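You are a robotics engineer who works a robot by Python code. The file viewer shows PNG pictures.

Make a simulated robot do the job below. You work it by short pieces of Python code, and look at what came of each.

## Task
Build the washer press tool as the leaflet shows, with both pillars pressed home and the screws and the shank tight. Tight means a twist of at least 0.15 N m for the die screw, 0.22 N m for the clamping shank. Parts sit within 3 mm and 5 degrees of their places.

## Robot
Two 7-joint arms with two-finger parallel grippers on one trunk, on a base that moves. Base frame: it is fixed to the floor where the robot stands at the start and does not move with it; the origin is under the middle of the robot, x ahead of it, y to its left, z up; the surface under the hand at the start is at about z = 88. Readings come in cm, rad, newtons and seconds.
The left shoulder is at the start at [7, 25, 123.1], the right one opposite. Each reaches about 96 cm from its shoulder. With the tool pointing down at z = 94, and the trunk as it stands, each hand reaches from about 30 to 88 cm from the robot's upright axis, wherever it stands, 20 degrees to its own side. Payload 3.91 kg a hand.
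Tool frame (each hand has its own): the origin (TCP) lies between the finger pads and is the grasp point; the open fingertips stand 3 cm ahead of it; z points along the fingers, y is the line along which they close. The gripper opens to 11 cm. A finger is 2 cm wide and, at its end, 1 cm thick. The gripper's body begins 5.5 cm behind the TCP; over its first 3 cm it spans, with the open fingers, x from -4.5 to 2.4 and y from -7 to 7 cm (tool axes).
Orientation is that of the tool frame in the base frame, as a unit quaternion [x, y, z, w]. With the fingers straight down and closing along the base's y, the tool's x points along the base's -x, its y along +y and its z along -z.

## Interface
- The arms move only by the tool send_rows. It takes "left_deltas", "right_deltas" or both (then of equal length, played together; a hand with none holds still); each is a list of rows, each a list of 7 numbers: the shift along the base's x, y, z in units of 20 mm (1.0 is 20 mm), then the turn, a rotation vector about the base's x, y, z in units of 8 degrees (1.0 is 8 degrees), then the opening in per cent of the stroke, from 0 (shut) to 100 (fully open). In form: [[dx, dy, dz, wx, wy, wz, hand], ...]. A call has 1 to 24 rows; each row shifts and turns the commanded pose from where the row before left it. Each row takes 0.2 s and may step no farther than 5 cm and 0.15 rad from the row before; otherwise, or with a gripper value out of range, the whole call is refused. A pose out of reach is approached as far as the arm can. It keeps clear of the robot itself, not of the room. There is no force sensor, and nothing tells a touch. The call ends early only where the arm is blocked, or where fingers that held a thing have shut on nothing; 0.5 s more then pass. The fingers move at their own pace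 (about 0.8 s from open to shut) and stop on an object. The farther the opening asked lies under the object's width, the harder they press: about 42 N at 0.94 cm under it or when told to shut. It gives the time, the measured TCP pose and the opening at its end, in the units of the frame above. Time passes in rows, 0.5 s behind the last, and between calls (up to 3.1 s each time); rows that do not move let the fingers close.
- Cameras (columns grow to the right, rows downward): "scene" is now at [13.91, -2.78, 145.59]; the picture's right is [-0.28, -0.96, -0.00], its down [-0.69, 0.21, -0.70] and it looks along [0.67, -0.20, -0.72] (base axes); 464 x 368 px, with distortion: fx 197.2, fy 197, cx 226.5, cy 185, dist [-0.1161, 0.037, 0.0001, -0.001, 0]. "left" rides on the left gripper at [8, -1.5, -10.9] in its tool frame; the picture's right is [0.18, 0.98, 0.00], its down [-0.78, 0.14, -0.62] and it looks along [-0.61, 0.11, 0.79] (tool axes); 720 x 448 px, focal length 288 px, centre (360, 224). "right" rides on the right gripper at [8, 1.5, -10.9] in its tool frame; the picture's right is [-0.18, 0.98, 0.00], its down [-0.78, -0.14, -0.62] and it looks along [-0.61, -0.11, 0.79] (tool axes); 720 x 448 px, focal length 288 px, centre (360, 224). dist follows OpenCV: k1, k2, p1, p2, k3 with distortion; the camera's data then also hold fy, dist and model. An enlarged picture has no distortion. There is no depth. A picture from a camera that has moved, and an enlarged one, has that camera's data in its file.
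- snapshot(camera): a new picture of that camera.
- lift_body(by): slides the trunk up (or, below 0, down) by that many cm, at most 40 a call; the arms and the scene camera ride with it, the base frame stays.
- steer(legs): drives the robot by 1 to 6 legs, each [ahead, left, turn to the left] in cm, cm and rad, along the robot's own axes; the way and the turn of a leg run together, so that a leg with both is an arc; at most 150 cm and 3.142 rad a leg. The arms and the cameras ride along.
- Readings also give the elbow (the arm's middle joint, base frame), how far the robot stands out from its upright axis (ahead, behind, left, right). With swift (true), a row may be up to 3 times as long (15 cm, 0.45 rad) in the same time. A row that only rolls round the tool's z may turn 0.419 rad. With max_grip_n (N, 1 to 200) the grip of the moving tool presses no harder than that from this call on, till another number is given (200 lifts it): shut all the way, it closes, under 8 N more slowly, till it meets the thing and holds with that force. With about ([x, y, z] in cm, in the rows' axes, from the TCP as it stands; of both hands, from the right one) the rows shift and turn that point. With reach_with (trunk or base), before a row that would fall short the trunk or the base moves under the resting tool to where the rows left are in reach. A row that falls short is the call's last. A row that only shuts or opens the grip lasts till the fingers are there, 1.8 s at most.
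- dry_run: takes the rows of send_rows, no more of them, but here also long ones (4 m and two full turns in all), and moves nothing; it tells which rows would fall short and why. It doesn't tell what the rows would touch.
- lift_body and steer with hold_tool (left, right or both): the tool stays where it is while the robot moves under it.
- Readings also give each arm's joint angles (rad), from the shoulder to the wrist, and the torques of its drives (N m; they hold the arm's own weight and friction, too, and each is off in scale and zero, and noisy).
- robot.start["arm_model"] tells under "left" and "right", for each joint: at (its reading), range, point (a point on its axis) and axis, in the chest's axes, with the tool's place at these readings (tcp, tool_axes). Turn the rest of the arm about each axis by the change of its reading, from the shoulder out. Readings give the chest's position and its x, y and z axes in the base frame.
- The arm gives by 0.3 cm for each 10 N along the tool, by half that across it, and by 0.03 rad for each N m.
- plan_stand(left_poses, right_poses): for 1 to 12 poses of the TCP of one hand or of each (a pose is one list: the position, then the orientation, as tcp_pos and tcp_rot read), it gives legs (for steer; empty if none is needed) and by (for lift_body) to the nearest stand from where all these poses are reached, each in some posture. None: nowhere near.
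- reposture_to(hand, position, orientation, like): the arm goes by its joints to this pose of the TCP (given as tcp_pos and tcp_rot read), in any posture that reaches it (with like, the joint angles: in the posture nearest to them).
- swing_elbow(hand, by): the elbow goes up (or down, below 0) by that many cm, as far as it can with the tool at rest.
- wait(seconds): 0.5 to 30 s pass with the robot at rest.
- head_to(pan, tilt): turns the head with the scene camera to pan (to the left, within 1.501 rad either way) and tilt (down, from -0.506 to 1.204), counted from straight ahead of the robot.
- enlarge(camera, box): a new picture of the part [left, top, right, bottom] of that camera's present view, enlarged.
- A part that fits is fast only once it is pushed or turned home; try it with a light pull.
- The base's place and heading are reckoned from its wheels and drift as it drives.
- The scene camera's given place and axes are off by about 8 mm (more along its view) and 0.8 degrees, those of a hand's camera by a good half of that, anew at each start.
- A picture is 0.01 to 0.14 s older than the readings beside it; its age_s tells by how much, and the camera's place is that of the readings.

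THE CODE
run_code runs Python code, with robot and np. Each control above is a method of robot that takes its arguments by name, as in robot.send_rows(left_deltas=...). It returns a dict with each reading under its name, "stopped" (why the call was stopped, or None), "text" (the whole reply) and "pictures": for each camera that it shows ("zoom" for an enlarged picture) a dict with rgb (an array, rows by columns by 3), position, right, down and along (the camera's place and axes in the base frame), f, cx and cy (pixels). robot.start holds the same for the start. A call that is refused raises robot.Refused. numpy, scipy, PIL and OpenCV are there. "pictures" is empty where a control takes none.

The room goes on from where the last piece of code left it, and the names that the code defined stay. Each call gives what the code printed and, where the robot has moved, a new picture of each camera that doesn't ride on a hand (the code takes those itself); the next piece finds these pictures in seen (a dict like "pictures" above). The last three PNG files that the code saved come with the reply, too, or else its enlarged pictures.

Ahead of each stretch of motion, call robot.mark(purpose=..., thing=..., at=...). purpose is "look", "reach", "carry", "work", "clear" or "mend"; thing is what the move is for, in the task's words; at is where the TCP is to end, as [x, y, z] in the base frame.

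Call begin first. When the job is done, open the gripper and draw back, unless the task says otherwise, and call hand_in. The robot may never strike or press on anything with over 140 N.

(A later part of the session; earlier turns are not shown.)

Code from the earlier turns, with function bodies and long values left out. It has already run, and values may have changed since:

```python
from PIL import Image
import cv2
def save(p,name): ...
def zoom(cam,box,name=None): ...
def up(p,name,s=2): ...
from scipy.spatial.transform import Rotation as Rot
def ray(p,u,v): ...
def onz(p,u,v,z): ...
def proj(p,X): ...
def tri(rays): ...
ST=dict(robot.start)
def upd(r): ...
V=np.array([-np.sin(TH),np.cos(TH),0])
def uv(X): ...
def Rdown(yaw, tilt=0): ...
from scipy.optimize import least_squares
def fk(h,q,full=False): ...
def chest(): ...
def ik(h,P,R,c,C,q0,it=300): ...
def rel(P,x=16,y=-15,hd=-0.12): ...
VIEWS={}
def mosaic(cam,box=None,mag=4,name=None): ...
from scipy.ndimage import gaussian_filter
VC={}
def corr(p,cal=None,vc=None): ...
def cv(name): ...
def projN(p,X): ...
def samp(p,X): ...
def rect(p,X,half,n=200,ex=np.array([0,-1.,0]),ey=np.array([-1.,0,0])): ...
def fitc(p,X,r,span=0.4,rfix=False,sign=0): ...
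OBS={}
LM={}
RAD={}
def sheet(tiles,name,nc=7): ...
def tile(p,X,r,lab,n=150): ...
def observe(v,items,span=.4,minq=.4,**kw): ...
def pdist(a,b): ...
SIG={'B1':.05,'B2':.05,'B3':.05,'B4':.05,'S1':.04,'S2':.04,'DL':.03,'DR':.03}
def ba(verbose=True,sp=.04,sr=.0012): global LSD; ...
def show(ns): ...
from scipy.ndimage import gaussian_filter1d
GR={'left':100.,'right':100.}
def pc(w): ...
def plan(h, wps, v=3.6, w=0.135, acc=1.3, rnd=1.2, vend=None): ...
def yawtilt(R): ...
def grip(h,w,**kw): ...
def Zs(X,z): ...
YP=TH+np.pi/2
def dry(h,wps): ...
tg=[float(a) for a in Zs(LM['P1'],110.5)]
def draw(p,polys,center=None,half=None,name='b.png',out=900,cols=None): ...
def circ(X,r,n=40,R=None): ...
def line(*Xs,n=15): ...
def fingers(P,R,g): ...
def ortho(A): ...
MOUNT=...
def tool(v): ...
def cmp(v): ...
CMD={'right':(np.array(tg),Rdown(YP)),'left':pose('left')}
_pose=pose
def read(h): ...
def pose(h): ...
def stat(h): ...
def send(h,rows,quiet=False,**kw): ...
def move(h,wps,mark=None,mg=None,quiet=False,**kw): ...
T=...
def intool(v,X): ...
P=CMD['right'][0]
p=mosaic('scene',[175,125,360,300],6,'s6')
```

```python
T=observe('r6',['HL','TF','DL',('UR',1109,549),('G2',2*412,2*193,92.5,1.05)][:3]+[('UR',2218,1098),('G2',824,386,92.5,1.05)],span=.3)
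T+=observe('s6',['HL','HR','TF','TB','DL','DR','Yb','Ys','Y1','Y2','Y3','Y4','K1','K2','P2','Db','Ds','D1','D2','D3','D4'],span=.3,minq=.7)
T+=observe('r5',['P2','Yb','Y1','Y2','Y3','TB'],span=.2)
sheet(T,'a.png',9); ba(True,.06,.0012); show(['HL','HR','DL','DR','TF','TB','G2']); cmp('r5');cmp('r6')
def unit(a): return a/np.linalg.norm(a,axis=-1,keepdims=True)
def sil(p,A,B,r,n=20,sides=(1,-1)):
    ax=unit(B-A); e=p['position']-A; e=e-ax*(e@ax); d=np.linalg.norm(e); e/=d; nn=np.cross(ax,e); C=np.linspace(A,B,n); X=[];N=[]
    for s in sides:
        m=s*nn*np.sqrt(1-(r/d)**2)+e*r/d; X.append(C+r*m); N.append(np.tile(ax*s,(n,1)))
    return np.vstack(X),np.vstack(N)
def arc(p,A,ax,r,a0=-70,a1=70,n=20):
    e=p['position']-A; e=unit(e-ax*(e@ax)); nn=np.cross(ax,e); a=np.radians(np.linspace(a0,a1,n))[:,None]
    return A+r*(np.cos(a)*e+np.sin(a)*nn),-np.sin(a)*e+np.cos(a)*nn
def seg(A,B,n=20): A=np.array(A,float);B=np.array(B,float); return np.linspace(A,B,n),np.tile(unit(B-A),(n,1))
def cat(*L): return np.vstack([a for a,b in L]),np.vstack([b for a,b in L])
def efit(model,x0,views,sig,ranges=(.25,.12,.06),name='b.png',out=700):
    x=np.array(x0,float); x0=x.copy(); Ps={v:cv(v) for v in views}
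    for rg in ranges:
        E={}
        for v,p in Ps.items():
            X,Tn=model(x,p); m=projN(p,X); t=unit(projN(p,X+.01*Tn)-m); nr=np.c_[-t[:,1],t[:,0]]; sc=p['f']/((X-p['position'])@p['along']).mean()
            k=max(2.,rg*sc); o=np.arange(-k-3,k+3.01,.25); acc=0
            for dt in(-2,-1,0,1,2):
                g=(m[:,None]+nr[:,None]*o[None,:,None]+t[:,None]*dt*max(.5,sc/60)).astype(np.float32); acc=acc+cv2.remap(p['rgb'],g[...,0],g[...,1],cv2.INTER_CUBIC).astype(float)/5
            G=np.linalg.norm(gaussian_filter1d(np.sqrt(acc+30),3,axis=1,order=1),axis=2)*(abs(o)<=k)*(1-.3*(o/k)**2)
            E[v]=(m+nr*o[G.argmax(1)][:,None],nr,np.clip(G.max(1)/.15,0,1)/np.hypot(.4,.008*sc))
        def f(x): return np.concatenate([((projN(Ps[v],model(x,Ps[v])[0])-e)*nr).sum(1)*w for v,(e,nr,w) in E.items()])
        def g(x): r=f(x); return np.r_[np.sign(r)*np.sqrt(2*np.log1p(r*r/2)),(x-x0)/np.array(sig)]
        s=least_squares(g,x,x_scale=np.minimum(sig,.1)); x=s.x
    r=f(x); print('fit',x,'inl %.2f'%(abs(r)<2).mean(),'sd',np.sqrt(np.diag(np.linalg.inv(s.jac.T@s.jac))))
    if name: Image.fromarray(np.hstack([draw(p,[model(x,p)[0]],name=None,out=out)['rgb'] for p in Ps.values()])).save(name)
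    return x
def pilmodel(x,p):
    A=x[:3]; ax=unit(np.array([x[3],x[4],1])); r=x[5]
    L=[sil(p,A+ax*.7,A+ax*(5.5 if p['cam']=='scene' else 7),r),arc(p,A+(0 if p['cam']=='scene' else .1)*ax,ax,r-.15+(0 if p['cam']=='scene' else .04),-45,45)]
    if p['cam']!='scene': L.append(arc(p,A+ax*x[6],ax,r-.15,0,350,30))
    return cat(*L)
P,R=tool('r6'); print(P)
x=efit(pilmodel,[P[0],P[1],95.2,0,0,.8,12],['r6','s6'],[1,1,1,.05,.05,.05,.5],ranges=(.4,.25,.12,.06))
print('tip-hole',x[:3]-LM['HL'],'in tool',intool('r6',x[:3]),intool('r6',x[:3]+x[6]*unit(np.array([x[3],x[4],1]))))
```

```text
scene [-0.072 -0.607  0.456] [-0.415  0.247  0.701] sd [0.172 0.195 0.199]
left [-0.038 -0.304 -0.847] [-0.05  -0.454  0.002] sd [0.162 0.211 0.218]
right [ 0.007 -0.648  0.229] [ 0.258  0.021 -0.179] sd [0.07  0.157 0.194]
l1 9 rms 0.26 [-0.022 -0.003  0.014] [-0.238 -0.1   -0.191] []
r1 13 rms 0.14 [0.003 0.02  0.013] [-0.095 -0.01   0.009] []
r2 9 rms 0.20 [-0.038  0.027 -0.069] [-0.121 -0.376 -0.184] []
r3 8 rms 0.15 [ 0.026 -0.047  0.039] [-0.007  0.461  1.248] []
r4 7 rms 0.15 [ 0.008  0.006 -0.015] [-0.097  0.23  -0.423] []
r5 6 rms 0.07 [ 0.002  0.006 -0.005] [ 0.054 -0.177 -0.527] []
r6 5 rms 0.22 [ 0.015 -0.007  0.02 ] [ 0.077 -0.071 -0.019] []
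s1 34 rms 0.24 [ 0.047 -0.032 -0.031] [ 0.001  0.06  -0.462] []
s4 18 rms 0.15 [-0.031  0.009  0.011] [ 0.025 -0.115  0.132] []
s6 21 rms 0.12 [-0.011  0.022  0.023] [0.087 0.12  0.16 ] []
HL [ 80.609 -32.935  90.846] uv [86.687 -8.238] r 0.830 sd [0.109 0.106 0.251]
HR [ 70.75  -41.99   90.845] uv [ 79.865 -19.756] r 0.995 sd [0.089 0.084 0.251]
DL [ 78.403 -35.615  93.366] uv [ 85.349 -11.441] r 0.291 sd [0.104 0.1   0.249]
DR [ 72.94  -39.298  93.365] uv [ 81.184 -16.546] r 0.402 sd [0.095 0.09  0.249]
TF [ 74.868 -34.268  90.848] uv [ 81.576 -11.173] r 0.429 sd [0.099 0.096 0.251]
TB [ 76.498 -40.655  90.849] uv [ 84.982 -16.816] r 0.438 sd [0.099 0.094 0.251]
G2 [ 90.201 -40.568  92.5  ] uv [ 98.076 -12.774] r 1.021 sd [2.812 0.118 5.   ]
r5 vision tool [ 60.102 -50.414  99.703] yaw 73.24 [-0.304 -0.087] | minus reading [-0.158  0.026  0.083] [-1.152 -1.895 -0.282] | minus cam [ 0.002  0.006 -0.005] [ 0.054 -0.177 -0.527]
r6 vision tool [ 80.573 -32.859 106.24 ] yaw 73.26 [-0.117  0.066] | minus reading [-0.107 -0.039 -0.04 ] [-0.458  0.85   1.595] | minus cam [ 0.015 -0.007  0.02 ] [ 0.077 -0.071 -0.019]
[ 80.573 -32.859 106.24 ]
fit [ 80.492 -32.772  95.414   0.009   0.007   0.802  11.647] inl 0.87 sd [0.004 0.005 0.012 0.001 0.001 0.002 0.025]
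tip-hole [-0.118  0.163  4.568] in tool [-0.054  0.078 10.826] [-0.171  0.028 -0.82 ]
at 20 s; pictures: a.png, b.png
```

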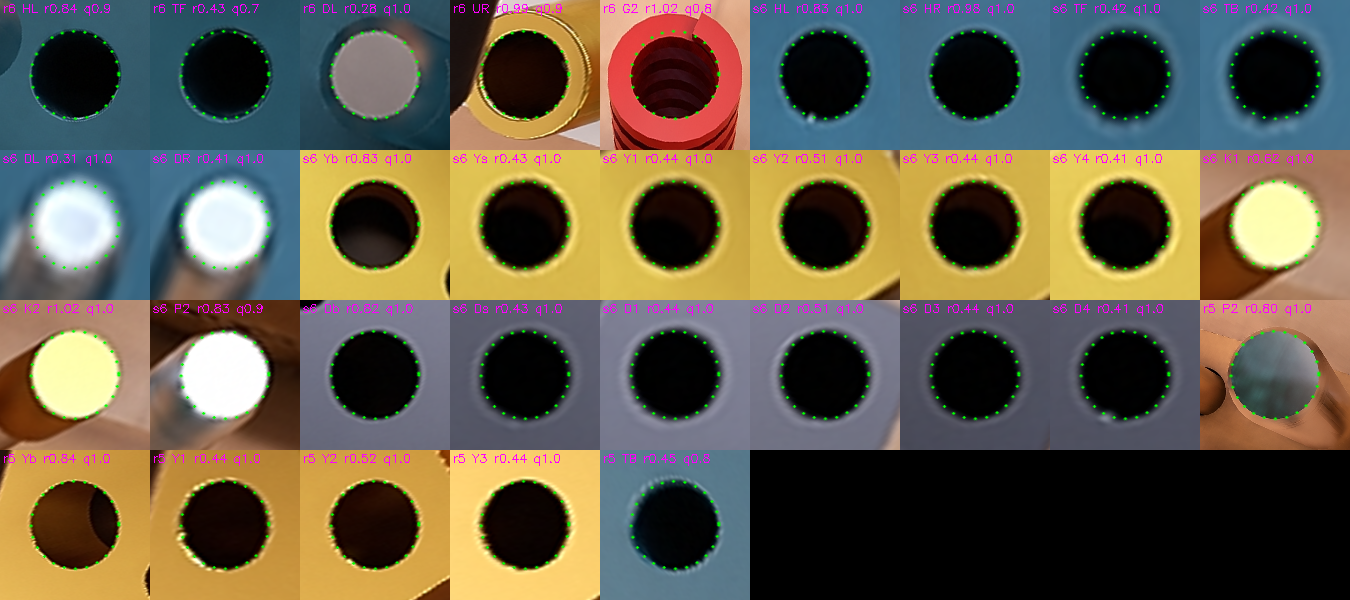

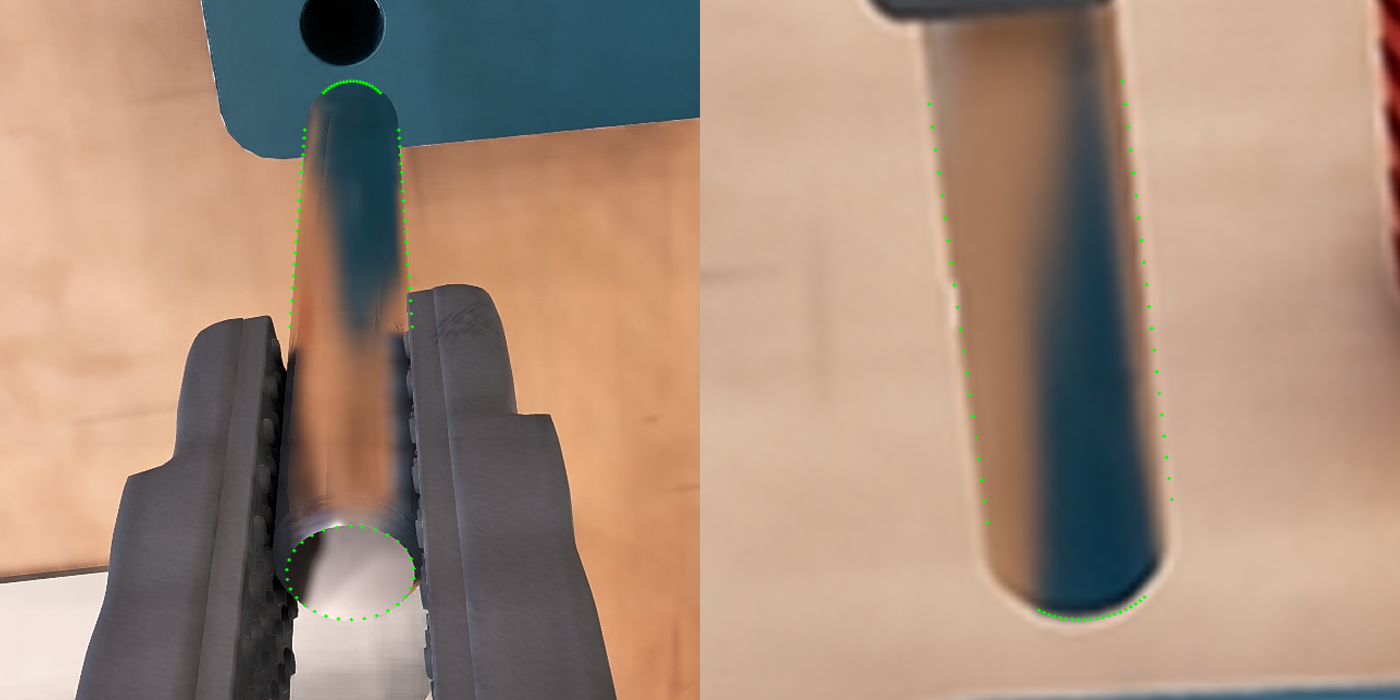

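```python
ACT=set(LM)-{'P1','B1','B2','B3','B4','SH','G2'}
def auto(v,names=None,minq=.72):
    p=cv(v); T=[]; H,W=p['rgb'].shape[:2]; got=[]
    for n in sorted(names or ACT):
        X=LM[n]
        if (X-p['position'])@p['along']<2: continue
        m=projN(p,circ(X,RAD[n]*1.3,8))
        if m.min()<4 or m[:,0].max()>W-5 or m[:,1].max()>H-5: continue
        Y,r,ql=fitc(p,X,RAD[n],min(.5,max(.25,.22/RAD[n])),sign=1 if n in('S1','S2') else 0)
        a=samp(p,circ(Y,r*.8,30)[None]).astype(float); b=samp(p,circ(Y,r*1.2,30)[None]).astype(float); con=np.median(np.linalg.norm(a-b,axis=2))
        if ql>=minq and abs(r-RAD[n])<.05 and np.linalg.norm(Y-X)<.35 and con>20:
            OBS[(v,n)]=(projN(p,Y),r/abs(Y[2]-p['position'][2]),ql); got.append(n)
    print(v,' '.join(got))
NV=[6]
def look(h='right',sbox=[175,125,360,300],hbox=[0,0,720,330],doba=True):
    NV[0]+=1; a,b=h[0]+str(NV[0]),'s'+str(NV[0]); mosaic(h,hbox,4,a); mosaic('scene',sbox,6,b)
    if doba:
        auto(a); auto(b); ba([a,b],.06,.0012); VC.setdefault(a,np.zeros(6)); cmp(a); print('   vision-cmd',tool(a)[0]-CMD[h][0],np.degrees((tool(a)[1]*CMD[h][1].inv()).as_rotvec()))
    return a,b
def shifted(h,Xnow,Xto,rv=(0,0,0)):
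    Rc=Rot.from_rotvec(rv); P,R=CMD[h]; return (np.array(Xto)+Rc.apply(P-np.array(Xnow)),Rc*R)
def upright(tx,ty,k=1.): return k*np.cross(unit(np.array([tx,ty,1])),[0,0,1])
IN=intool('r6',x[:3])
r=move('right',[shifted('right',x[:3],LM['HL']+[0,0,.4],upright(x[3],x[4],.8))],('carry','thin pillar'),v=2,acc=.6)
a,b=look()
P,R=tool(a); x=efit(pilmodel,list(P+R.apply(IN))+[0,0,.8,11.65],[a,b],[1,1,1,.05,.05,.01,.1],ranges=(.15,.08,.05),out=500)
print('tip-hole',x[:3]-LM['HL'],'in tool',intool(a,x[:3]))
```

```text
t 21.1 right [ 80.85 -33.03 101.86] -cmd [ 0.053  0.11  -0.173] yaw 73.16 lean [0.552 0.41 ] rot-cmd [ 0.077 -0.139 -0.038] gap 1.51 
   q [1.417, 0.438, -1.384, 1.445, 1.41, -1.658, -0.41] tau [20.28, 0.71, 13.58, 1.91, 0.0, 0.17, 0.05] 
r7 DL TF
s7 D1 D2 D3 D4 DL DR Db Ds HL HR K1 K2 P2 S1 TB TF Y1 Y2 Y3 Y4 Yb Ys
scene [-0.117 -0.648  0.482] [-0.42   0.313  0.76 ] sd [0.163 0.192 0.191]
left [-0.067 -0.241 -0.794] [-0.07  -0.512  0.068] sd [0.146 0.203 0.214]
right [-0.    -0.652  0.208] [ 0.272 -0.037 -0.106] sd [0.068 0.156 0.193]
r7 2 rms 0.16 [-0.042  0.05   0.023] [ 0.184  0.253 -0.096] []
s7 22 rms 0.17 [-0.008  0.011  0.01 ] [-0.043  0.14   0.009] []
r7 vision tool [ 80.706 -33.086 101.962] yaw 73.29 [0.524 0.351] | minus reading [-0.144 -0.056  0.102] [-1.046  0.474  2.205] | minus cam [-0.042  0.05   0.023] [ 0.184  0.253 -0.096]
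   vision-cmd [-0.091  0.054 -0.071] [ 0.017 -0.112  0.088]
fit [ 80.734 -33.02   91.262  -0.002   0.002   0.799  11.598] inl 0.88 sd [0.004 0.005 0.013 0.001 0.002 0.002 0.026]
tip-hole [ 0.082 -0.022  0.416] in tool [ 0.019  0.067 10.699]
at 21 s; pictures: scene, b.png
```

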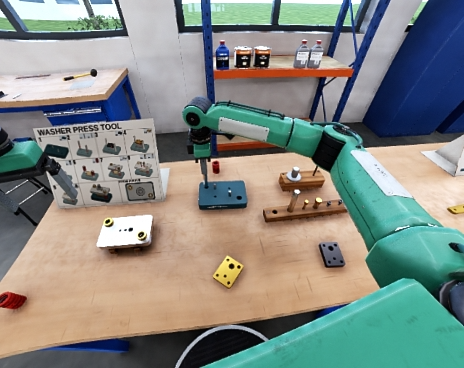

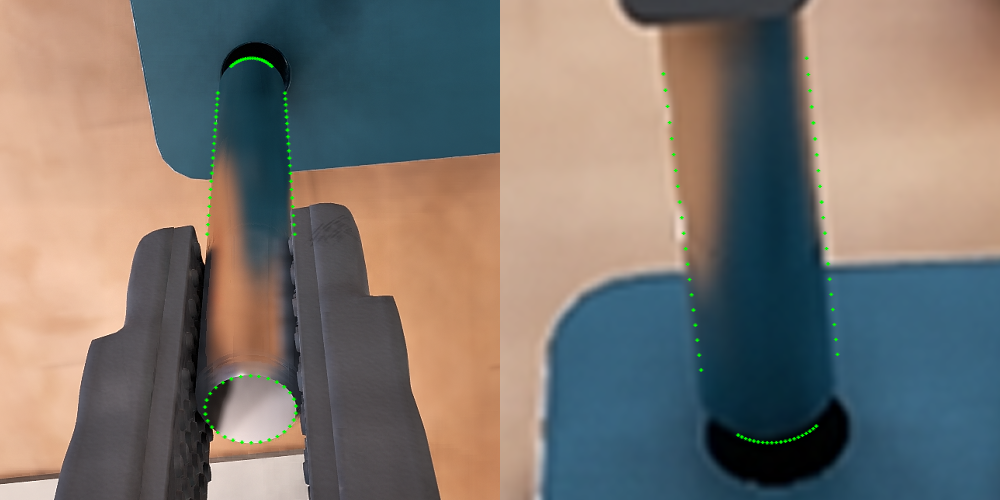

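```python
TAU0={}
def tare(h): TAU0[h]=np.array(ST[h+'_joint torques'])
def force(h):
    p,A,pts,axs=fk(h,ST[h+'_joint angles'],True); C=chest()[1]; J=np.cross(axs,(p-pts)/100)@C.T
    d=np.array(ST[h+'_joint torques'])-TAU0[h]; w=1/np.array([1,1,.6,.6,.15,.15,.1])
    F=np.linalg.lstsq(J*w[:,None],d*w,rcond=None)[0]; print('   force on the world',F,'dtau',d); return F
tare('right')
r=move('right',[(CMD['right'][0]+[-.06,.02,-.35],),(CMD['right'][0]+[-.06,.02,-2.7],)],('work','thin pillar'),v=.5,acc=.4,rnd=.1); F=force('right')
a,b=look()
def pair(a,b,X,half,polys=None,name='b.png',out=600):
    Image.fromarray(np.hstack([draw(cv(v),polys or [np.array(X)],X,half,name=None,out=out)['rgb'] for v in(a,b)])).save(name)
pair(a,b,Zs(LM['HL'],94),5,[circ(LM['HL'],.83)])
```

```text
t 22.6 right [ 80.74 -33.08  99.55] -cmd [0.003 0.04  0.217] yaw 73.17 lean [0.505 0.089] rot-cmd [-0.244 -0.092 -0.039] gap 1.51 
   q [1.382, 0.435, -1.396, 1.438, 1.382, -1.632, -0.414] tau [18.98, -1.73, 12.26, 1.82, -0.03, 0.51, 0.05] 
   force on the world [ 1.263  1.773 -3.522] dtau [-1.3  -2.44 -1.32 -0.09 -0.03  0.34  0.  ]
r8 DL TF
s8 D1 D2 D3 D4 DL DR Db Ds HL HR K1 K2 P2 S1 TB TF Y1 Y2 Y3 Y4 Yb Ys
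scene [-0.153 -0.672  0.495] [-0.425  0.353  0.794] sd [0.158 0.19  0.188]
left [-0.072 -0.195 -0.758] [-0.077 -0.547  0.11 ] sd [0.139 0.2   0.213]
right [-0.005 -0.657  0.199] [ 0.281 -0.076 -0.062] sd [0.067 0.156 0.193]
r8 2 rms 0.14 [-0.056  0.046  0.016] [ 0.121  0.202 -0.108] []
s8 22 rms 0.19 [0.008 0.013 0.001] [0.01  0.168 0.138] []
r8 vision tool [ 80.661 -33.135  99.537] yaw 73.20 [0.358 0.145] | minus reading [-0.079 -0.055 -0.013] [0.968 2.556 0.631] | minus cam [-0.056  0.046  0.016] [ 0.121  0.202 -0.108]
   vision-cmd [-0.076 -0.015  0.204] [-0.189  0.055 -0.003]
at 23 s; pictures: scene, b.png
```

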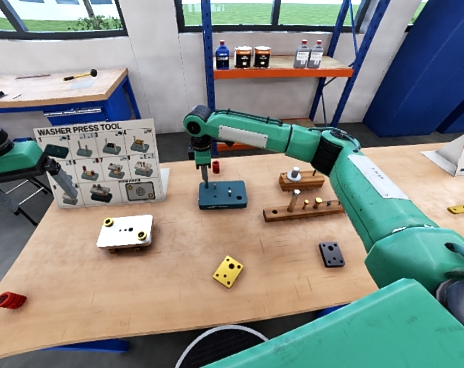

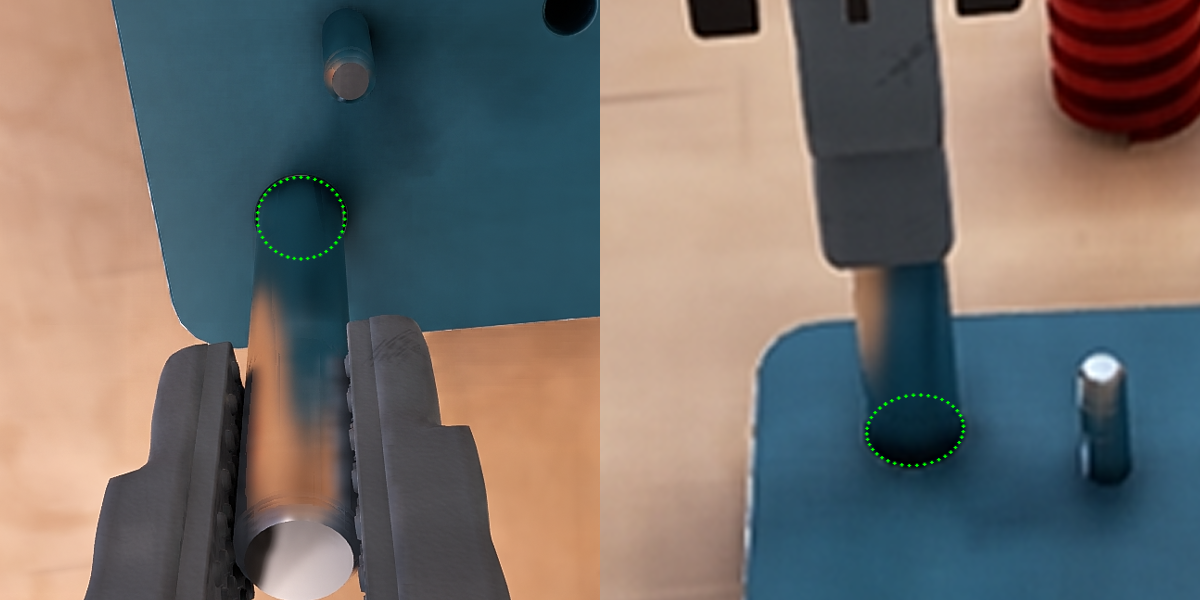

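```python
def topin(v,z,r,xy=(0,0)):
    # top disc of a held round part: centre in tool axes, with its height found from its radius
    P,R=tool(v); p=cv(v); X,rr,ql=fitc(p,P+R.apply([xy[0],xy[1],z]),r,.15); Y=p['position']+(X-p['position'])*r/rr
    print('   top at fixed z',intool(v,X),'r %.3f q %.2f'%(rr,ql),'by radius',intool(v,Y)); return X
for v in ('r6','r7','r8'): topin(v,-.85,.655,(-.1,.05))
r=move('right',[(CMD['right'][0]+[0,0,-1.2],)],('work','thin pillar'),v=.4,acc=.4); F=force('right')
a,b=look(); topin(a,-.85,.655,(-.1,.05))
pair(a,b,Zs(LM['HL'],95),6,[circ(LM['HL'],.83)])
```

```text
top at fixed z [-0.125 -0.002 -0.85 ] r 0.656 q 0.92 by radius [-0.112  0.    -0.864]
   top at fixed z [-0.127 -0.003 -0.849] r 0.660 q 0.95 by radius [-0.062  0.009 -0.922]
   top at fixed z [-0.125 -0.002 -0.85 ] r 0.658 q 0.96 by radius [-0.09   0.005 -0.889]
t 23.6 right [ 80.8  -33.04  99.46] -cmd [0.063 0.08  1.327] yaw 73.33 lean [0.344 0.113] rot-cmd [-0.221  0.068  0.122] gap 1.51 
   q [1.379, 0.431, -1.396, 1.428, 1.381, -1.63, -0.422] tau [8.83, -1.94, 1.62, 0.61, 0.45, 0.6, 0.0] 
   force on the world [  0.065   3.187 -26.354] dtau [-11.45  -2.65 -11.96  -1.3    0.45   0.43  -0.05]
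r9 DL TF
s9 D1 D2 D3 D4 DL DR Db Ds HR K1 K2 P2 S1 TB TF Y1 Y2 Y3 Y4 Yb Ys
scene [-0.162 -0.678  0.508] [-0.421  0.368  0.812] sd [0.155 0.189 0.186]
left [-0.087 -0.179 -0.741] [-0.082 -0.562  0.128] sd [0.135 0.198 0.212]
right [-0.007 -0.66   0.195] [ 0.283 -0.092 -0.043] sd [0.067 0.156 0.192]
r9 2 rms 0.18 [-0.019  0.037  0.01 ] [ 0.073  0.058 -0.044] []
s9 21 rms 0.14 [-0.006  0.007  0.01 ] [ 0.011 -0.028  0.14 ] []
r9 vision tool [ 80.685 -33.079  99.42 ] yaw 73.28 [0.297 0.091] | minus reading [-0.115 -0.039 -0.04 ] [-0.393  0.834 -0.842] | minus cam [-0.019  0.037  0.01 ] [ 0.073  0.058 -0.044]
   vision-cmd [-0.052  0.042  1.287] [-0.243  0.116  0.073]
   top at fixed z [-0.136 -0.01  -0.85 ] r 0.656 q 0.97 by radius [-0.127 -0.009 -0.859]
at 24 s; pictures: scene, b.png
```

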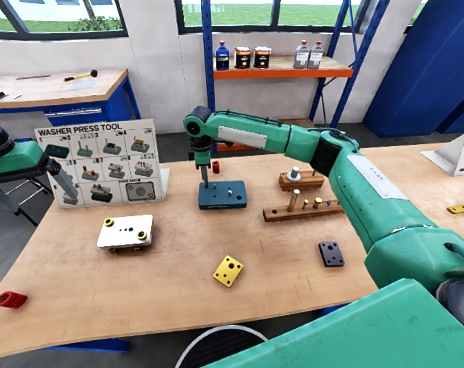

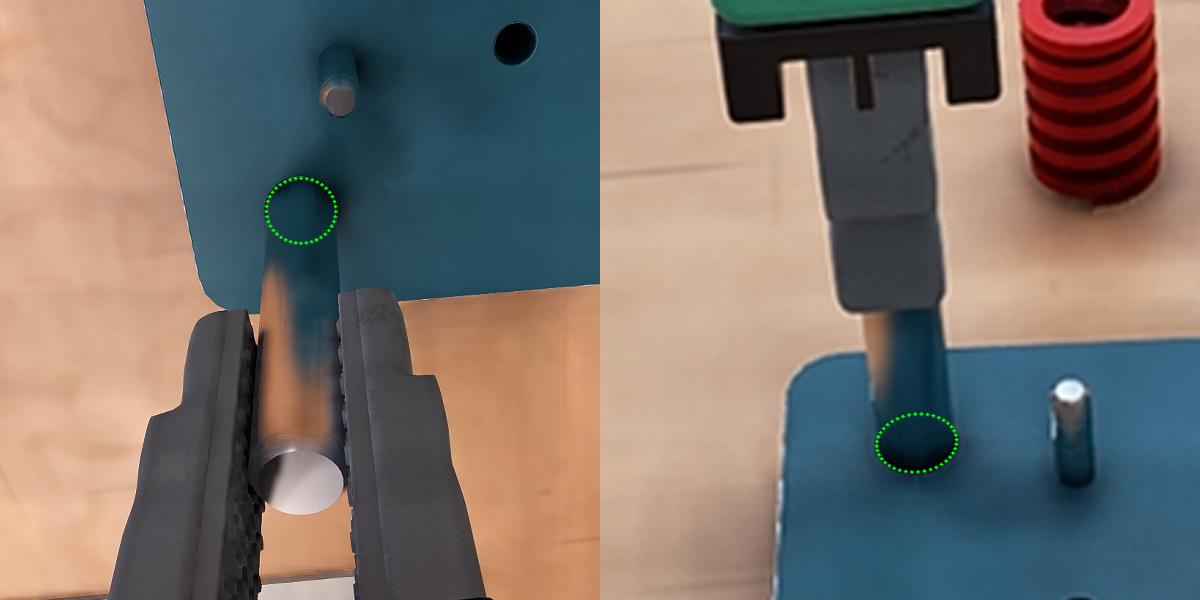

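```python
r=move('right',[(CMD['right'][0]+[0,0,-1.0],)],('work','thin pillar'),v=.4,acc=.4); F=force('right')
a,b=look(); topin(a,-.85,.655,(-.1,.05)); print(ST['chest position'])
im=rect(cv('r6'),LM['HL'],1.3,400).astype(float); Image.fromarray((255*np.clip(gaussian_filter(im,(3,3,0))/25,0,1)**.6).astype(np.uint8)).save('a.png')
pair(a,b,Zs(LM['HL'],95),6,[circ(LM['HL'],.83)])
```

```text
t 24.6 right [ 80.84 -32.92  99.01] -cmd [0.103 0.2   1.877] yaw 73.17 lean [0.347 0.686] rot-cmd [ 0.353  0.066 -0.037] gap 1.51 
   q [1.37, 0.431, -1.391, 1.421, 1.379, -1.621, -0.428] tau [1.94, -0.14, -7.34, -0.4, -0.48, 0.58, 0.02] 
   force on the world [  3.186   0.894 -44.77 ] dtau [-18.34  -0.85 -20.92  -2.31  -0.48   0.41  -0.03]
r10 DL TF
s10 D1 D2 D3 D4 DL DR Db Ds HL HR K1 K2 P2 S1 TB TF Y1 Y2 Y3 Y4 Yb Ys
scene [-0.185 -0.683  0.512] [-0.421  0.392  0.834] sd [0.152 0.188 0.184]
left [-0.083 -0.155 -0.716] [-0.088 -0.579  0.154] sd [0.133 0.197 0.211]
right [-0.013 -0.665  0.194] [ 0.292 -0.115 -0.017] sd [0.066 0.155 0.192]
r10 2 rms 0.33 [-0.07   0.043  0.035] [ 0.108  0.366 -0.094] []
s10 22 rms 0.17 [-0.015  0.001  0.01 ] [ 0.056 -0.019  0.017] []
r10 vision tool [ 80.655 -33.049  99.177] yaw 73.22 [0.459 0.714] | minus reading [-0.185 -0.129  0.167] [ 0.479 -1.97   0.988] | minus cam [-0.07   0.043  0.035] [ 0.108  0.366 -0.094]
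   vision-cmd [-0.082  0.072  2.044] [ 0.38  -0.047  0.02 ]
   top at fixed z [-0.119  0.08  -0.85 ] r 0.686 q 0.57 by radius [ 0.272  0.147 -1.284]
[16.26, -14.91, 123.18]
at 25 s; pictures: scene, a.png, b.png
```

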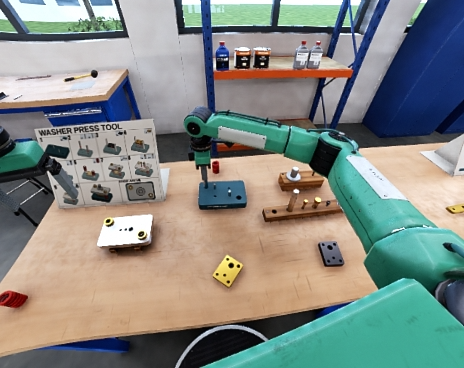

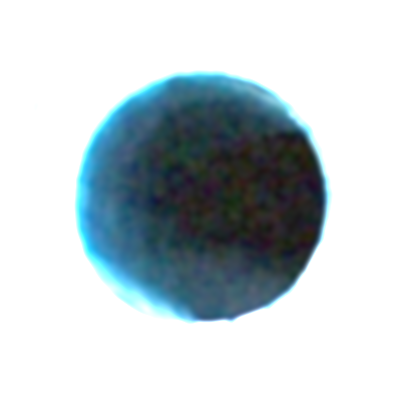

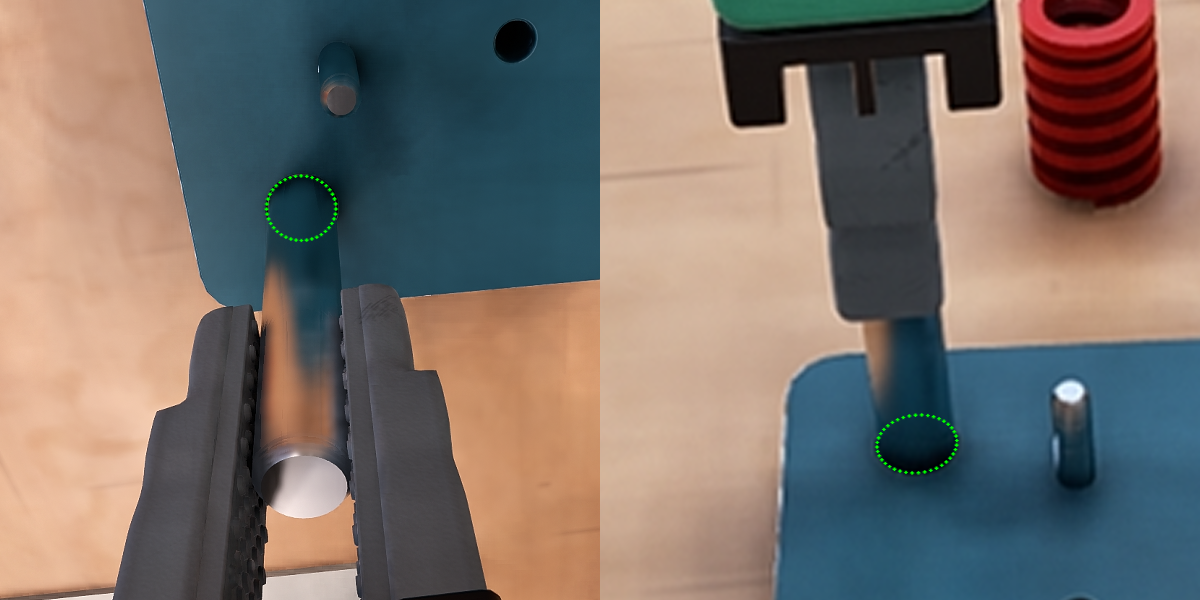

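```python
def discfit(views,X,r,name=None,sig=(.3,.3,.5)):
    return efit(lambda x,p:arc(p,x[:3],np.array([0,0,1.]),r,0,354,60),X,views,sig,ranges=(.15,.08,.04),name=name,out=400)
for v in ('r7','r8','r9','r10'):
    P,R=tool(v); X=discfit([v],P+R.apply([-.13,0.02,-.85 if v!='r10' else -1.1]),.655,name='b.png'); print(v,X-LM['HL'],intool(v,X))
print(onz(cv('s1'),880,435,88.1),onz(cv('s1'),880,408.5,90.85))
```

```text
fit [ 80.77  -33.071 102.849] inl 0.97 sd [0.009 0.018 0.022]
r7 [ 0.045 -0.001 12.029] [-0.064 -0.009 -0.901]
fit [ 80.715 -33.078 100.403] inl 0.95 sd [0.009 0.019 0.023]
r8 [-0.009 -0.009  9.584] [-0.087 -0.013 -0.875]
fit [ 80.754 -32.972 100.259] inl 0.97 sd [0.009 0.018 0.022]
r9 [0.03  0.097 9.439] [-0.128 -0.021 -0.845]
fit [ 80.699 -32.947 100.264] inl 0.95 sd [0.009 0.018 0.021]
r10 [-0.026  0.123  9.444] [-0.126 -0.016 -1.085]
[ 70.527 -35.418  88.1  ] [ 70.411 -35.431  90.85 ]
at 25 s; pictures: b.png
```

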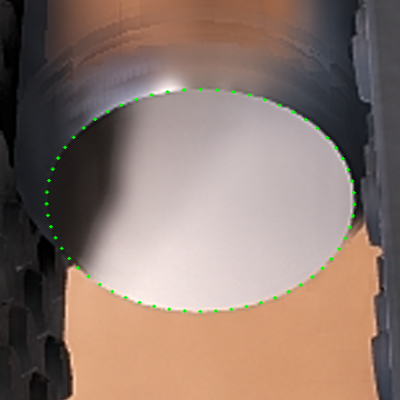

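```python
r=move('right',[(Zs(CMD['right'][0],99.6),)],('work','thin pillar'),v=.8,acc=.5); F=force('right')
a,b=look(); P,R=tool(a); X=discfit([a],P+R.apply([-.13,0,-1.1]),.655); print(X-LM['HL'],intool(a,X))
pair(a,b,Zs(LM['HL'],93),7,[circ(LM['HL'],.83)],out=500)
```

```text
t 25.8 right [ 80.86 -32.92  99.01] -cmd [ 0.123  0.2   -0.59 ] yaw 73.17 lean [0.347 0.686] rot-cmd [ 0.353  0.066 -0.037] gap 1.51 
   q [1.384, 0.442, -1.407, 1.443, 1.391, -1.614, -0.412] tau [23.76, -0.06, 17.56, 2.36, -0.35, 0.06, 0.04] 
   force on the world [ 0.719 -0.929  8.31 ] dtau [ 3.48 -0.77  3.98  0.45 -0.35 -0.11 -0.01]
r11 DL TF
s11 D1 D2 D3 D4 DL DR Db Ds HL HR K1 K2 P2 S1 TB TF Y1 Y2 Y3 Y4 Yb Ys
scene [-0.19  -0.685  0.509] [-0.42   0.398  0.842] sd [0.15  0.187 0.183]
left [-0.081 -0.144 -0.708] [-0.09  -0.585  0.164] sd [0.131 0.196 0.21 ]
right [-0.014 -0.667  0.194] [ 0.294 -0.124 -0.008] sd [0.066 0.155 0.192]
r11 2 rms 0.08 [-0.031  0.018  0.007] [ 0.033  0.103 -0.039] []
s11 22 rms 0.15 [-0.028  0.012  0.017] [ 0.025 -0.047  0.04 ] []
r11 vision tool [ 80.72  -33.069  99.151] yaw 73.26 [0.425 0.673] | minus reading [-0.14  -0.149  0.141] [-0.227 -1.379  1.703] | minus cam [-0.031  0.018  0.007] [ 0.033  0.103 -0.039]
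   vision-cmd [-0.017  0.052 -0.449] [ 0.339 -0.013  0.061]
fit [ 80.768 -32.972 100.247] inl 0.95 sd [0.009 0.018 0.021]
[0.033 0.104 9.432] [-0.121 -0.022 -1.095]
at 26 s; pictures: scene, b.png
```

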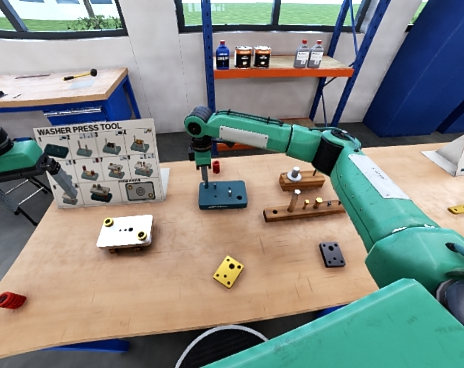

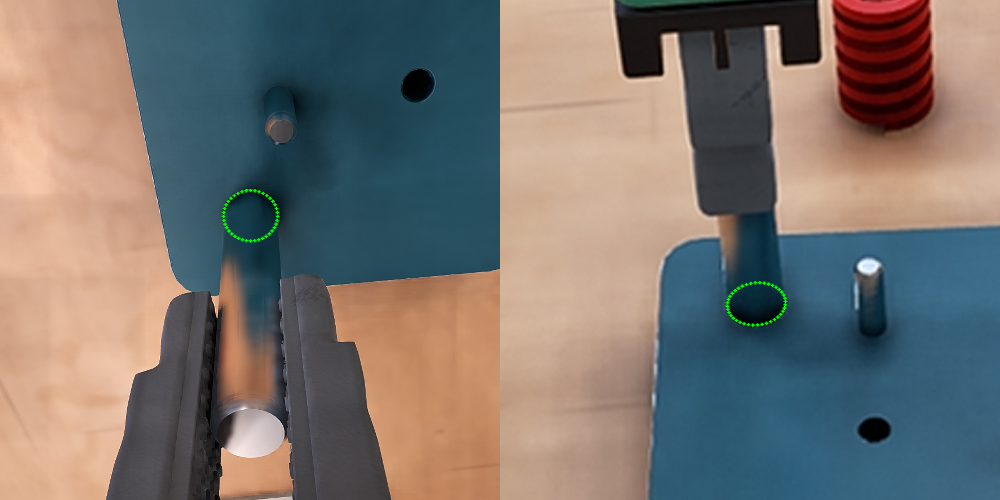

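```python
robot.mark(purpose='clear',thing='thin pillar',at=[float(a) for a in CMD['right'][0]])
r=grip('right',4.2,quiet=True)
P=CMD['right'][0]; G=Zs(LM['P2'],99.6)+[-.02,.1,0]
r=move('right',[(P-4.5*V,),(G+6*V,Rdown(YP)),(G,)],('reach','thick pillar'),rnd=1.2,vend=.7)
LM['PL']=Zs(LM['HL'],LM['HL'][2]+9.43); RAD['PL']=.655; ACT.add('PL')
a,b=look(); print(intool(a,LM['P2'])); show(['PL','HL']); up(VIEWS[a],'a.png',.35)
```

```text
t 30.1 right [ 58.45 -55.59  99.48] -cmd [ 0.06  -0.075 -0.12 ] yaw 73.17 lean [-0.024 -0.16 ] rot-cmd [-0.16   0.024 -0.038] gap 4.23 
   q [1.283, 1.248, -1.37, 2.129, 1.452, -1.557, -0.522] tau [9.98, 5.97, 11.89, 1.97, 0.07, 0.03, 0.09] 
r12 K1 P2
s12 D1 D2 D3 D4 DL DR Db Ds HL HR K1 K2 PL S1 S2 TB TF Y1 Y2 Y3 Y4 Yb Ys
scene [-0.189 -0.681  0.511] [-0.425  0.405  0.865] sd [0.144 0.186 0.181]
left [-0.081 -0.13  -0.695] [-0.09  -0.591  0.189] sd [0.127 0.195 0.209]
right [-0.028 -0.682  0.19 ] [ 0.3   -0.137  0.018] sd [0.062 0.154 0.191]
r12 2 rms 0.15 [ 0.051 -0.024  0.042] [-0.073  0.099 -0.042] []
s12 23 rms 0.20 [-0.007  0.008  0.004] [-0.035  0.064  0.007] []
r12 vision tool [ 58.407 -55.597  99.608] yaw 73.32 [ 0.013 -0.125] | minus reading [-0.043 -0.007  0.128] [ 0.611 -0.631  2.637] | minus cam [ 0.051 -0.024  0.042] [-0.073  0.099 -0.042]
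   vision-cmd [ 0.017 -0.081  0.008] [-0.125 -0.013  0.113]
[ 0.033 -0.004 -0.973]
PL [ 80.867 -33.118 100.245] uv [86.987 -8.339] r 0.667 sd [5.527 1.514 5.   ]
HL [ 80.748 -33.091  90.79 ] uv [86.865 -8.347] r 0.843 sd [0.075 0.074 0.244]
at 30 s; pictures: scene, a.png
```

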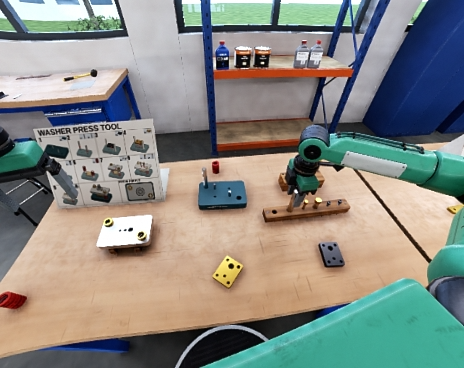

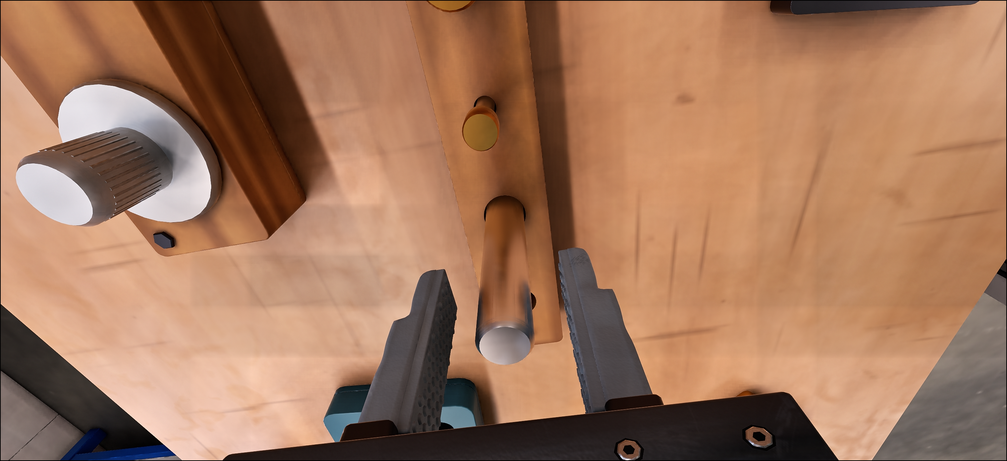

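```python
T=observe(a,[('SH',54/.35,194/.35)]); ACT.discard('P2')
robot.mark(purpose='reach',thing='thick pillar',at=[float(a) for a in CMD['right'][0]])
r=grip('right',0)
P=CMD['right'][0]
r=move('right',[(Zs(P,103.9),),(Zs(LM['HR'],103.2),),(Zs(LM['HR'],102.2),)],('carry','thick pillar'),rnd=.8,vend=.7)
a,b=look()
P,R=tool(a); x=efit(pilmodel,list(P+R.apply([0,0,10.63]))+[0,0,.95,11.6],[a,b],[1,1,1,.05,.05,.03,.1],ranges=(.3,.15,.08,.05),out=500)
print('tip-hole',x[:3]-LM['HR'],'in tool',intool(a,x[:3])); show(['HR','SH']); up(VIEWS[a],'a.png',.35)
```

```text
t 30.6 right [ 58.46 -55.6   99.48] -cmd [ 0.07  -0.085 -0.12 ] yaw 73.17 lean [-0.092 -0.068] rot-cmd [-0.068  0.092 -0.038] gap 1.84 
   q [1.283, 1.248, -1.37, 2.129, 1.452, -1.557, -0.522] tau [10.45, 5.6, 12.07, 1.29, 0.05, 0.13, 0.01] 
t 33.1 right [ 71.02 -42.06 102.16] -cmd [ 0.19   0.053 -0.04 ] yaw 73.17 lean [-0.116 -0.229] rot-cmd [-0.229  0.116 -0.038] gap 1.84 
   q [1.377, 0.761, -1.363, 1.826, 1.45, -1.677, -0.353] tau [17.3, 1.11, 14.23, 1.97, 0.08, 0.11, 0.04] 
r13 Y1 Y2 Y3 Y4 Yb Ys
s13 D1 D2 D3 D4 DL DR Db Ds HL HR K1 K2 PL S1 S2 TB TF Y1 Y2 Y3 Y4 Yb Ys
scene [-0.179 -0.683  0.521] [-0.443  0.386  0.862] sd [0.134 0.183 0.179]
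left [-0.078 -0.132 -0.691] [-0.077 -0.567  0.189] sd [0.125 0.194 0.209]
right [-0.033 -0.676  0.196] [ 0.31  -0.126  0.016] sd [0.062 0.153 0.191]
r13 6 rms 0.37 [-0.015 -0.022  0.092] [ 0.634  1.264 -0.269] []
s13 23 rms 0.20 [0.    0.013 0.009] [-0.045  0.173  0.025] []
r13 vision tool [ 70.812 -42.046 102.124] yaw 73.30 [-0.212 -0.196] | minus reading [-0.208  0.014 -0.036] [0.58  1.689 2.343] | minus cam [-0.015 -0.022  0.092] [ 0.634  1.264 -0.269]
   vision-cmd [-0.018  0.067 -0.076] [-0.196  0.212  0.096]
fit [ 70.74  -42.159  91.467   0.005   0.004   0.939  11.743] inl 0.89 sd [0.004 0.004 0.011 0.001 0.001 0.002 0.025]
tip-hole [-0.094 -0.056  0.707] in tool [ 0.082  0.008 10.658]
HR [ 70.835 -42.103  90.76 ] uv [ 79.979 -19.839] r 0.988 sd [0.066 0.063 0.242]
SH [ 69.999 -65.479  97.102] uv [ 85.933 -42.46 ] r 1.051 sd [0.083 0.07  0.247]
at 33 s; pictures: scene, b.png, a.png
```

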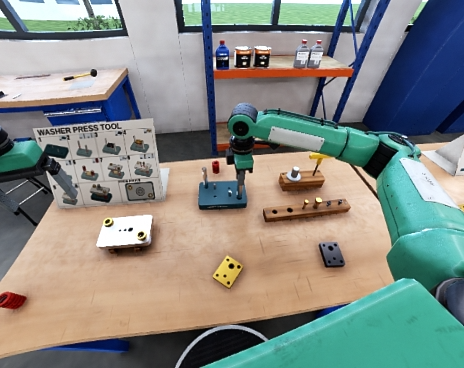

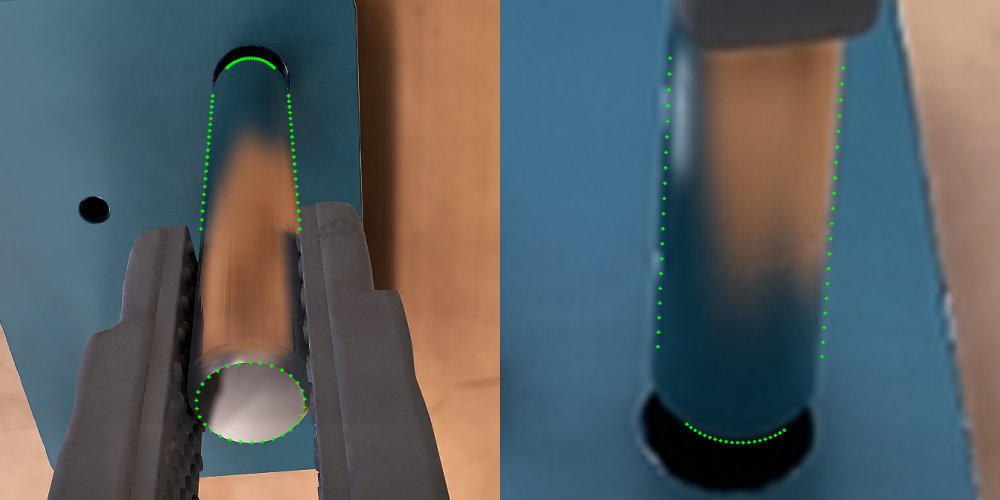

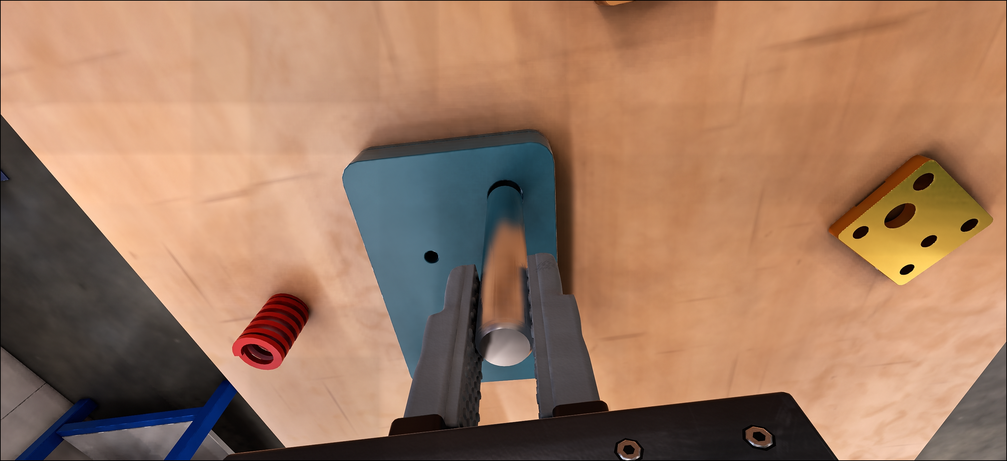

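```python
T=observe(a,['TB'],sign=1)+observe(a,[('G2',257/.35,353/.35)],span=.3)+observe('s1',[('G2',839,162)],span=.3); sheet(T,'a.png'); ba([a,b],.06,.0012)
x=efit(pilmodel,x,[a,b],[1,1,1,.05,.05,.03,.1],ranges=(.15,.08,.05),out=500,name=None)
print('tip-hole',x[:3]-LM['HR'],'in tool',intool(a,x[:3])); show(['HR','G2']); cmp(a)
pair(a,b,LM['HR'],2,[circ(LM['HR'],RAD['HR'])],out=500)
```

```text
scene [-0.17  -0.708  0.521] [-0.484  0.377  0.856] sd [0.126 0.182 0.179]
left [-0.063 -0.14  -0.681] [-0.06  -0.561  0.19 ] sd [0.125 0.194 0.208]
right [-0.028 -0.683  0.201] [ 0.323 -0.141  0.01 ] sd [0.061 0.153 0.19 ]
r13 8 rms 0.16 [ 0.019 -0.1    0.175] [ 0.377  0.545 -0.952] []
s13 23 rms 0.20 [-0.     0.012  0.009] [-0.036  0.164  0.028] []
fit [ 70.813 -42.182  91.356   0.004   0.004   0.946  11.848] inl 0.92 sd [0.004 0.004 0.011 0.001 0.001 0.002 0.024]
tip-hole [-0.015 -0.085  0.627] in tool [ 0.017 -0.004 10.851]
HR [ 70.828 -42.097  90.729] uv [ 79.97  -19.835] r 0.989 sd [0.066 0.063 0.241]
G2 [ 90.    -40.754  92.992] uv [ 97.937 -13.011] r 0.998 sd [0.088 0.08  0.245]
r13 vision tool [ 70.846 -42.124 102.207] yaw 73.26 [-0.171 -0.21 ] | minus reading [-0.174 -0.064  0.047] [0.323 0.97  1.66 ] | minus cam [ 0.019 -0.1    0.175] [ 0.377  0.545 -0.952]
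at 33 s; pictures: a.png, b.png
```

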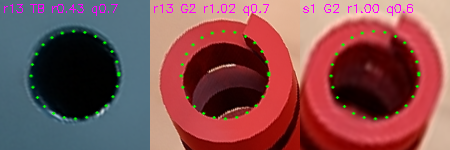

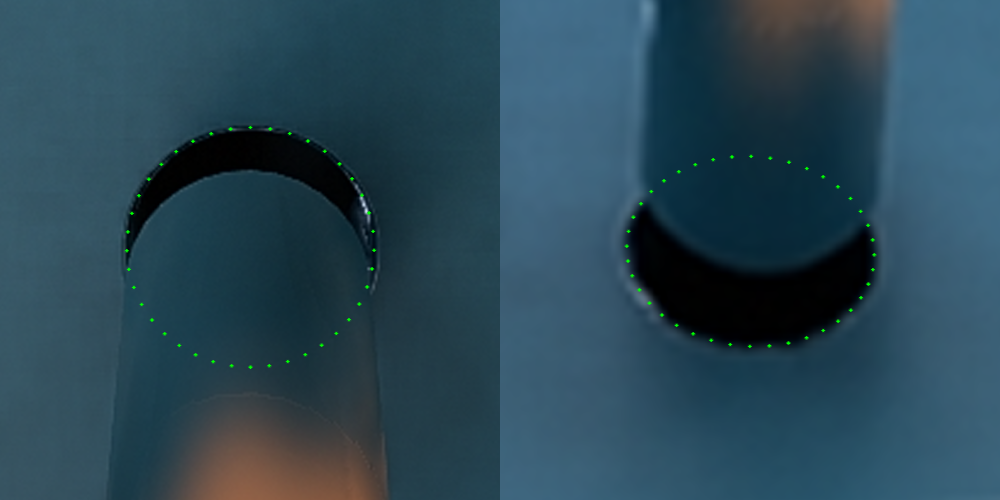

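```python
SIG['G2']=.04
tare('right')
P,R=shifted('right',x[:3],LM['HR']+[0,0,.1],upright(x[3],x[4],.8))
r=move('right',[(P,R),(P+[0,0,-4.1],)],('work','thick pillar'),v=.5,acc=.4,rnd=.1); F=force('right')
a,b=look(); P,R=tool(a); X=discfit([a],P+R.apply([0,0,-1.05]),.803); print(X-LM['HR'],intool(a,X))
P,R=tool('r13'); X=discfit(['r13'],P+R.apply([0,0,-1.0]),.803); print(intool('r13',X))
pair(a,b,Zs(LM['HR'],93),7,[circ(LM['HR'],1)],out=500)
```

```text
t 35.5 right [ 70.79 -42.18  99.42] -cmd [-0.02  -0.114  1.847] yaw 73.26 lean [0.252 0.045] rot-cmd [-0.16  -0.069  0.053] gap 1.84 
   q [1.328, 0.759, -1.377, 1.81, 1.405, -1.634, -0.367] tau [3.53, 1.22, -3.96, -0.56, -0.16, 0.89, 0.03] 
   force on the world [  3.503   1.839 -41.642] dtau [-13.77   0.11 -18.19  -2.53  -0.24   0.78  -0.01]
r14 Y1 Y2 Y4 Yb Ys
s14 D1 D2 D3 D4 DL DR Db Ds HL K1 K2 PL S1 S2 TB TF Y1 Y2 Y3 Y4 Yb Ys
scene [-0.171 -0.698  0.521] [-0.479  0.376  0.855] sd [0.127 0.182 0.178]
left [-0.062 -0.142 -0.681] [-0.061 -0.559  0.19 ] sd [0.125 0.194 0.208]
right [-0.031 -0.683  0.204] [ 0.327 -0.134  0.012] sd [0.061 0.153 0.19 ]
r14 5 rms 0.14 [ 0.014 -0.001  0.011] [ 0.025  0.17  -0.074] []
s14 22 rms 0.12 [ 0.    -0.002  0.003] [ 0.086 -0.044  0.074] []
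r14 vision tool [ 70.774 -42.082  99.37 ] yaw 73.21 [ 0.168 -0.017] | minus reading [-0.016  0.098 -0.05 ] [-1.08   1.463 -0.876] | minus cam [ 0.014 -0.001  0.011] [ 0.025  0.17  -0.074]
   vision-cmd [-0.036 -0.015  1.797] [-0.222  0.015  0.003]
fit [ 70.815 -42.036 100.307] inl 0.93 sd [0.008 0.016 0.019]
[-0.012  0.06   9.582] [-0.056 -0.029 -0.936]
fit [ 70.9   -42.063 103.112] inl 0.93 sd [0.008 0.015 0.019]
[-0.064 -0.029 -0.918]
at 36 s; pictures: scene, b.png
```

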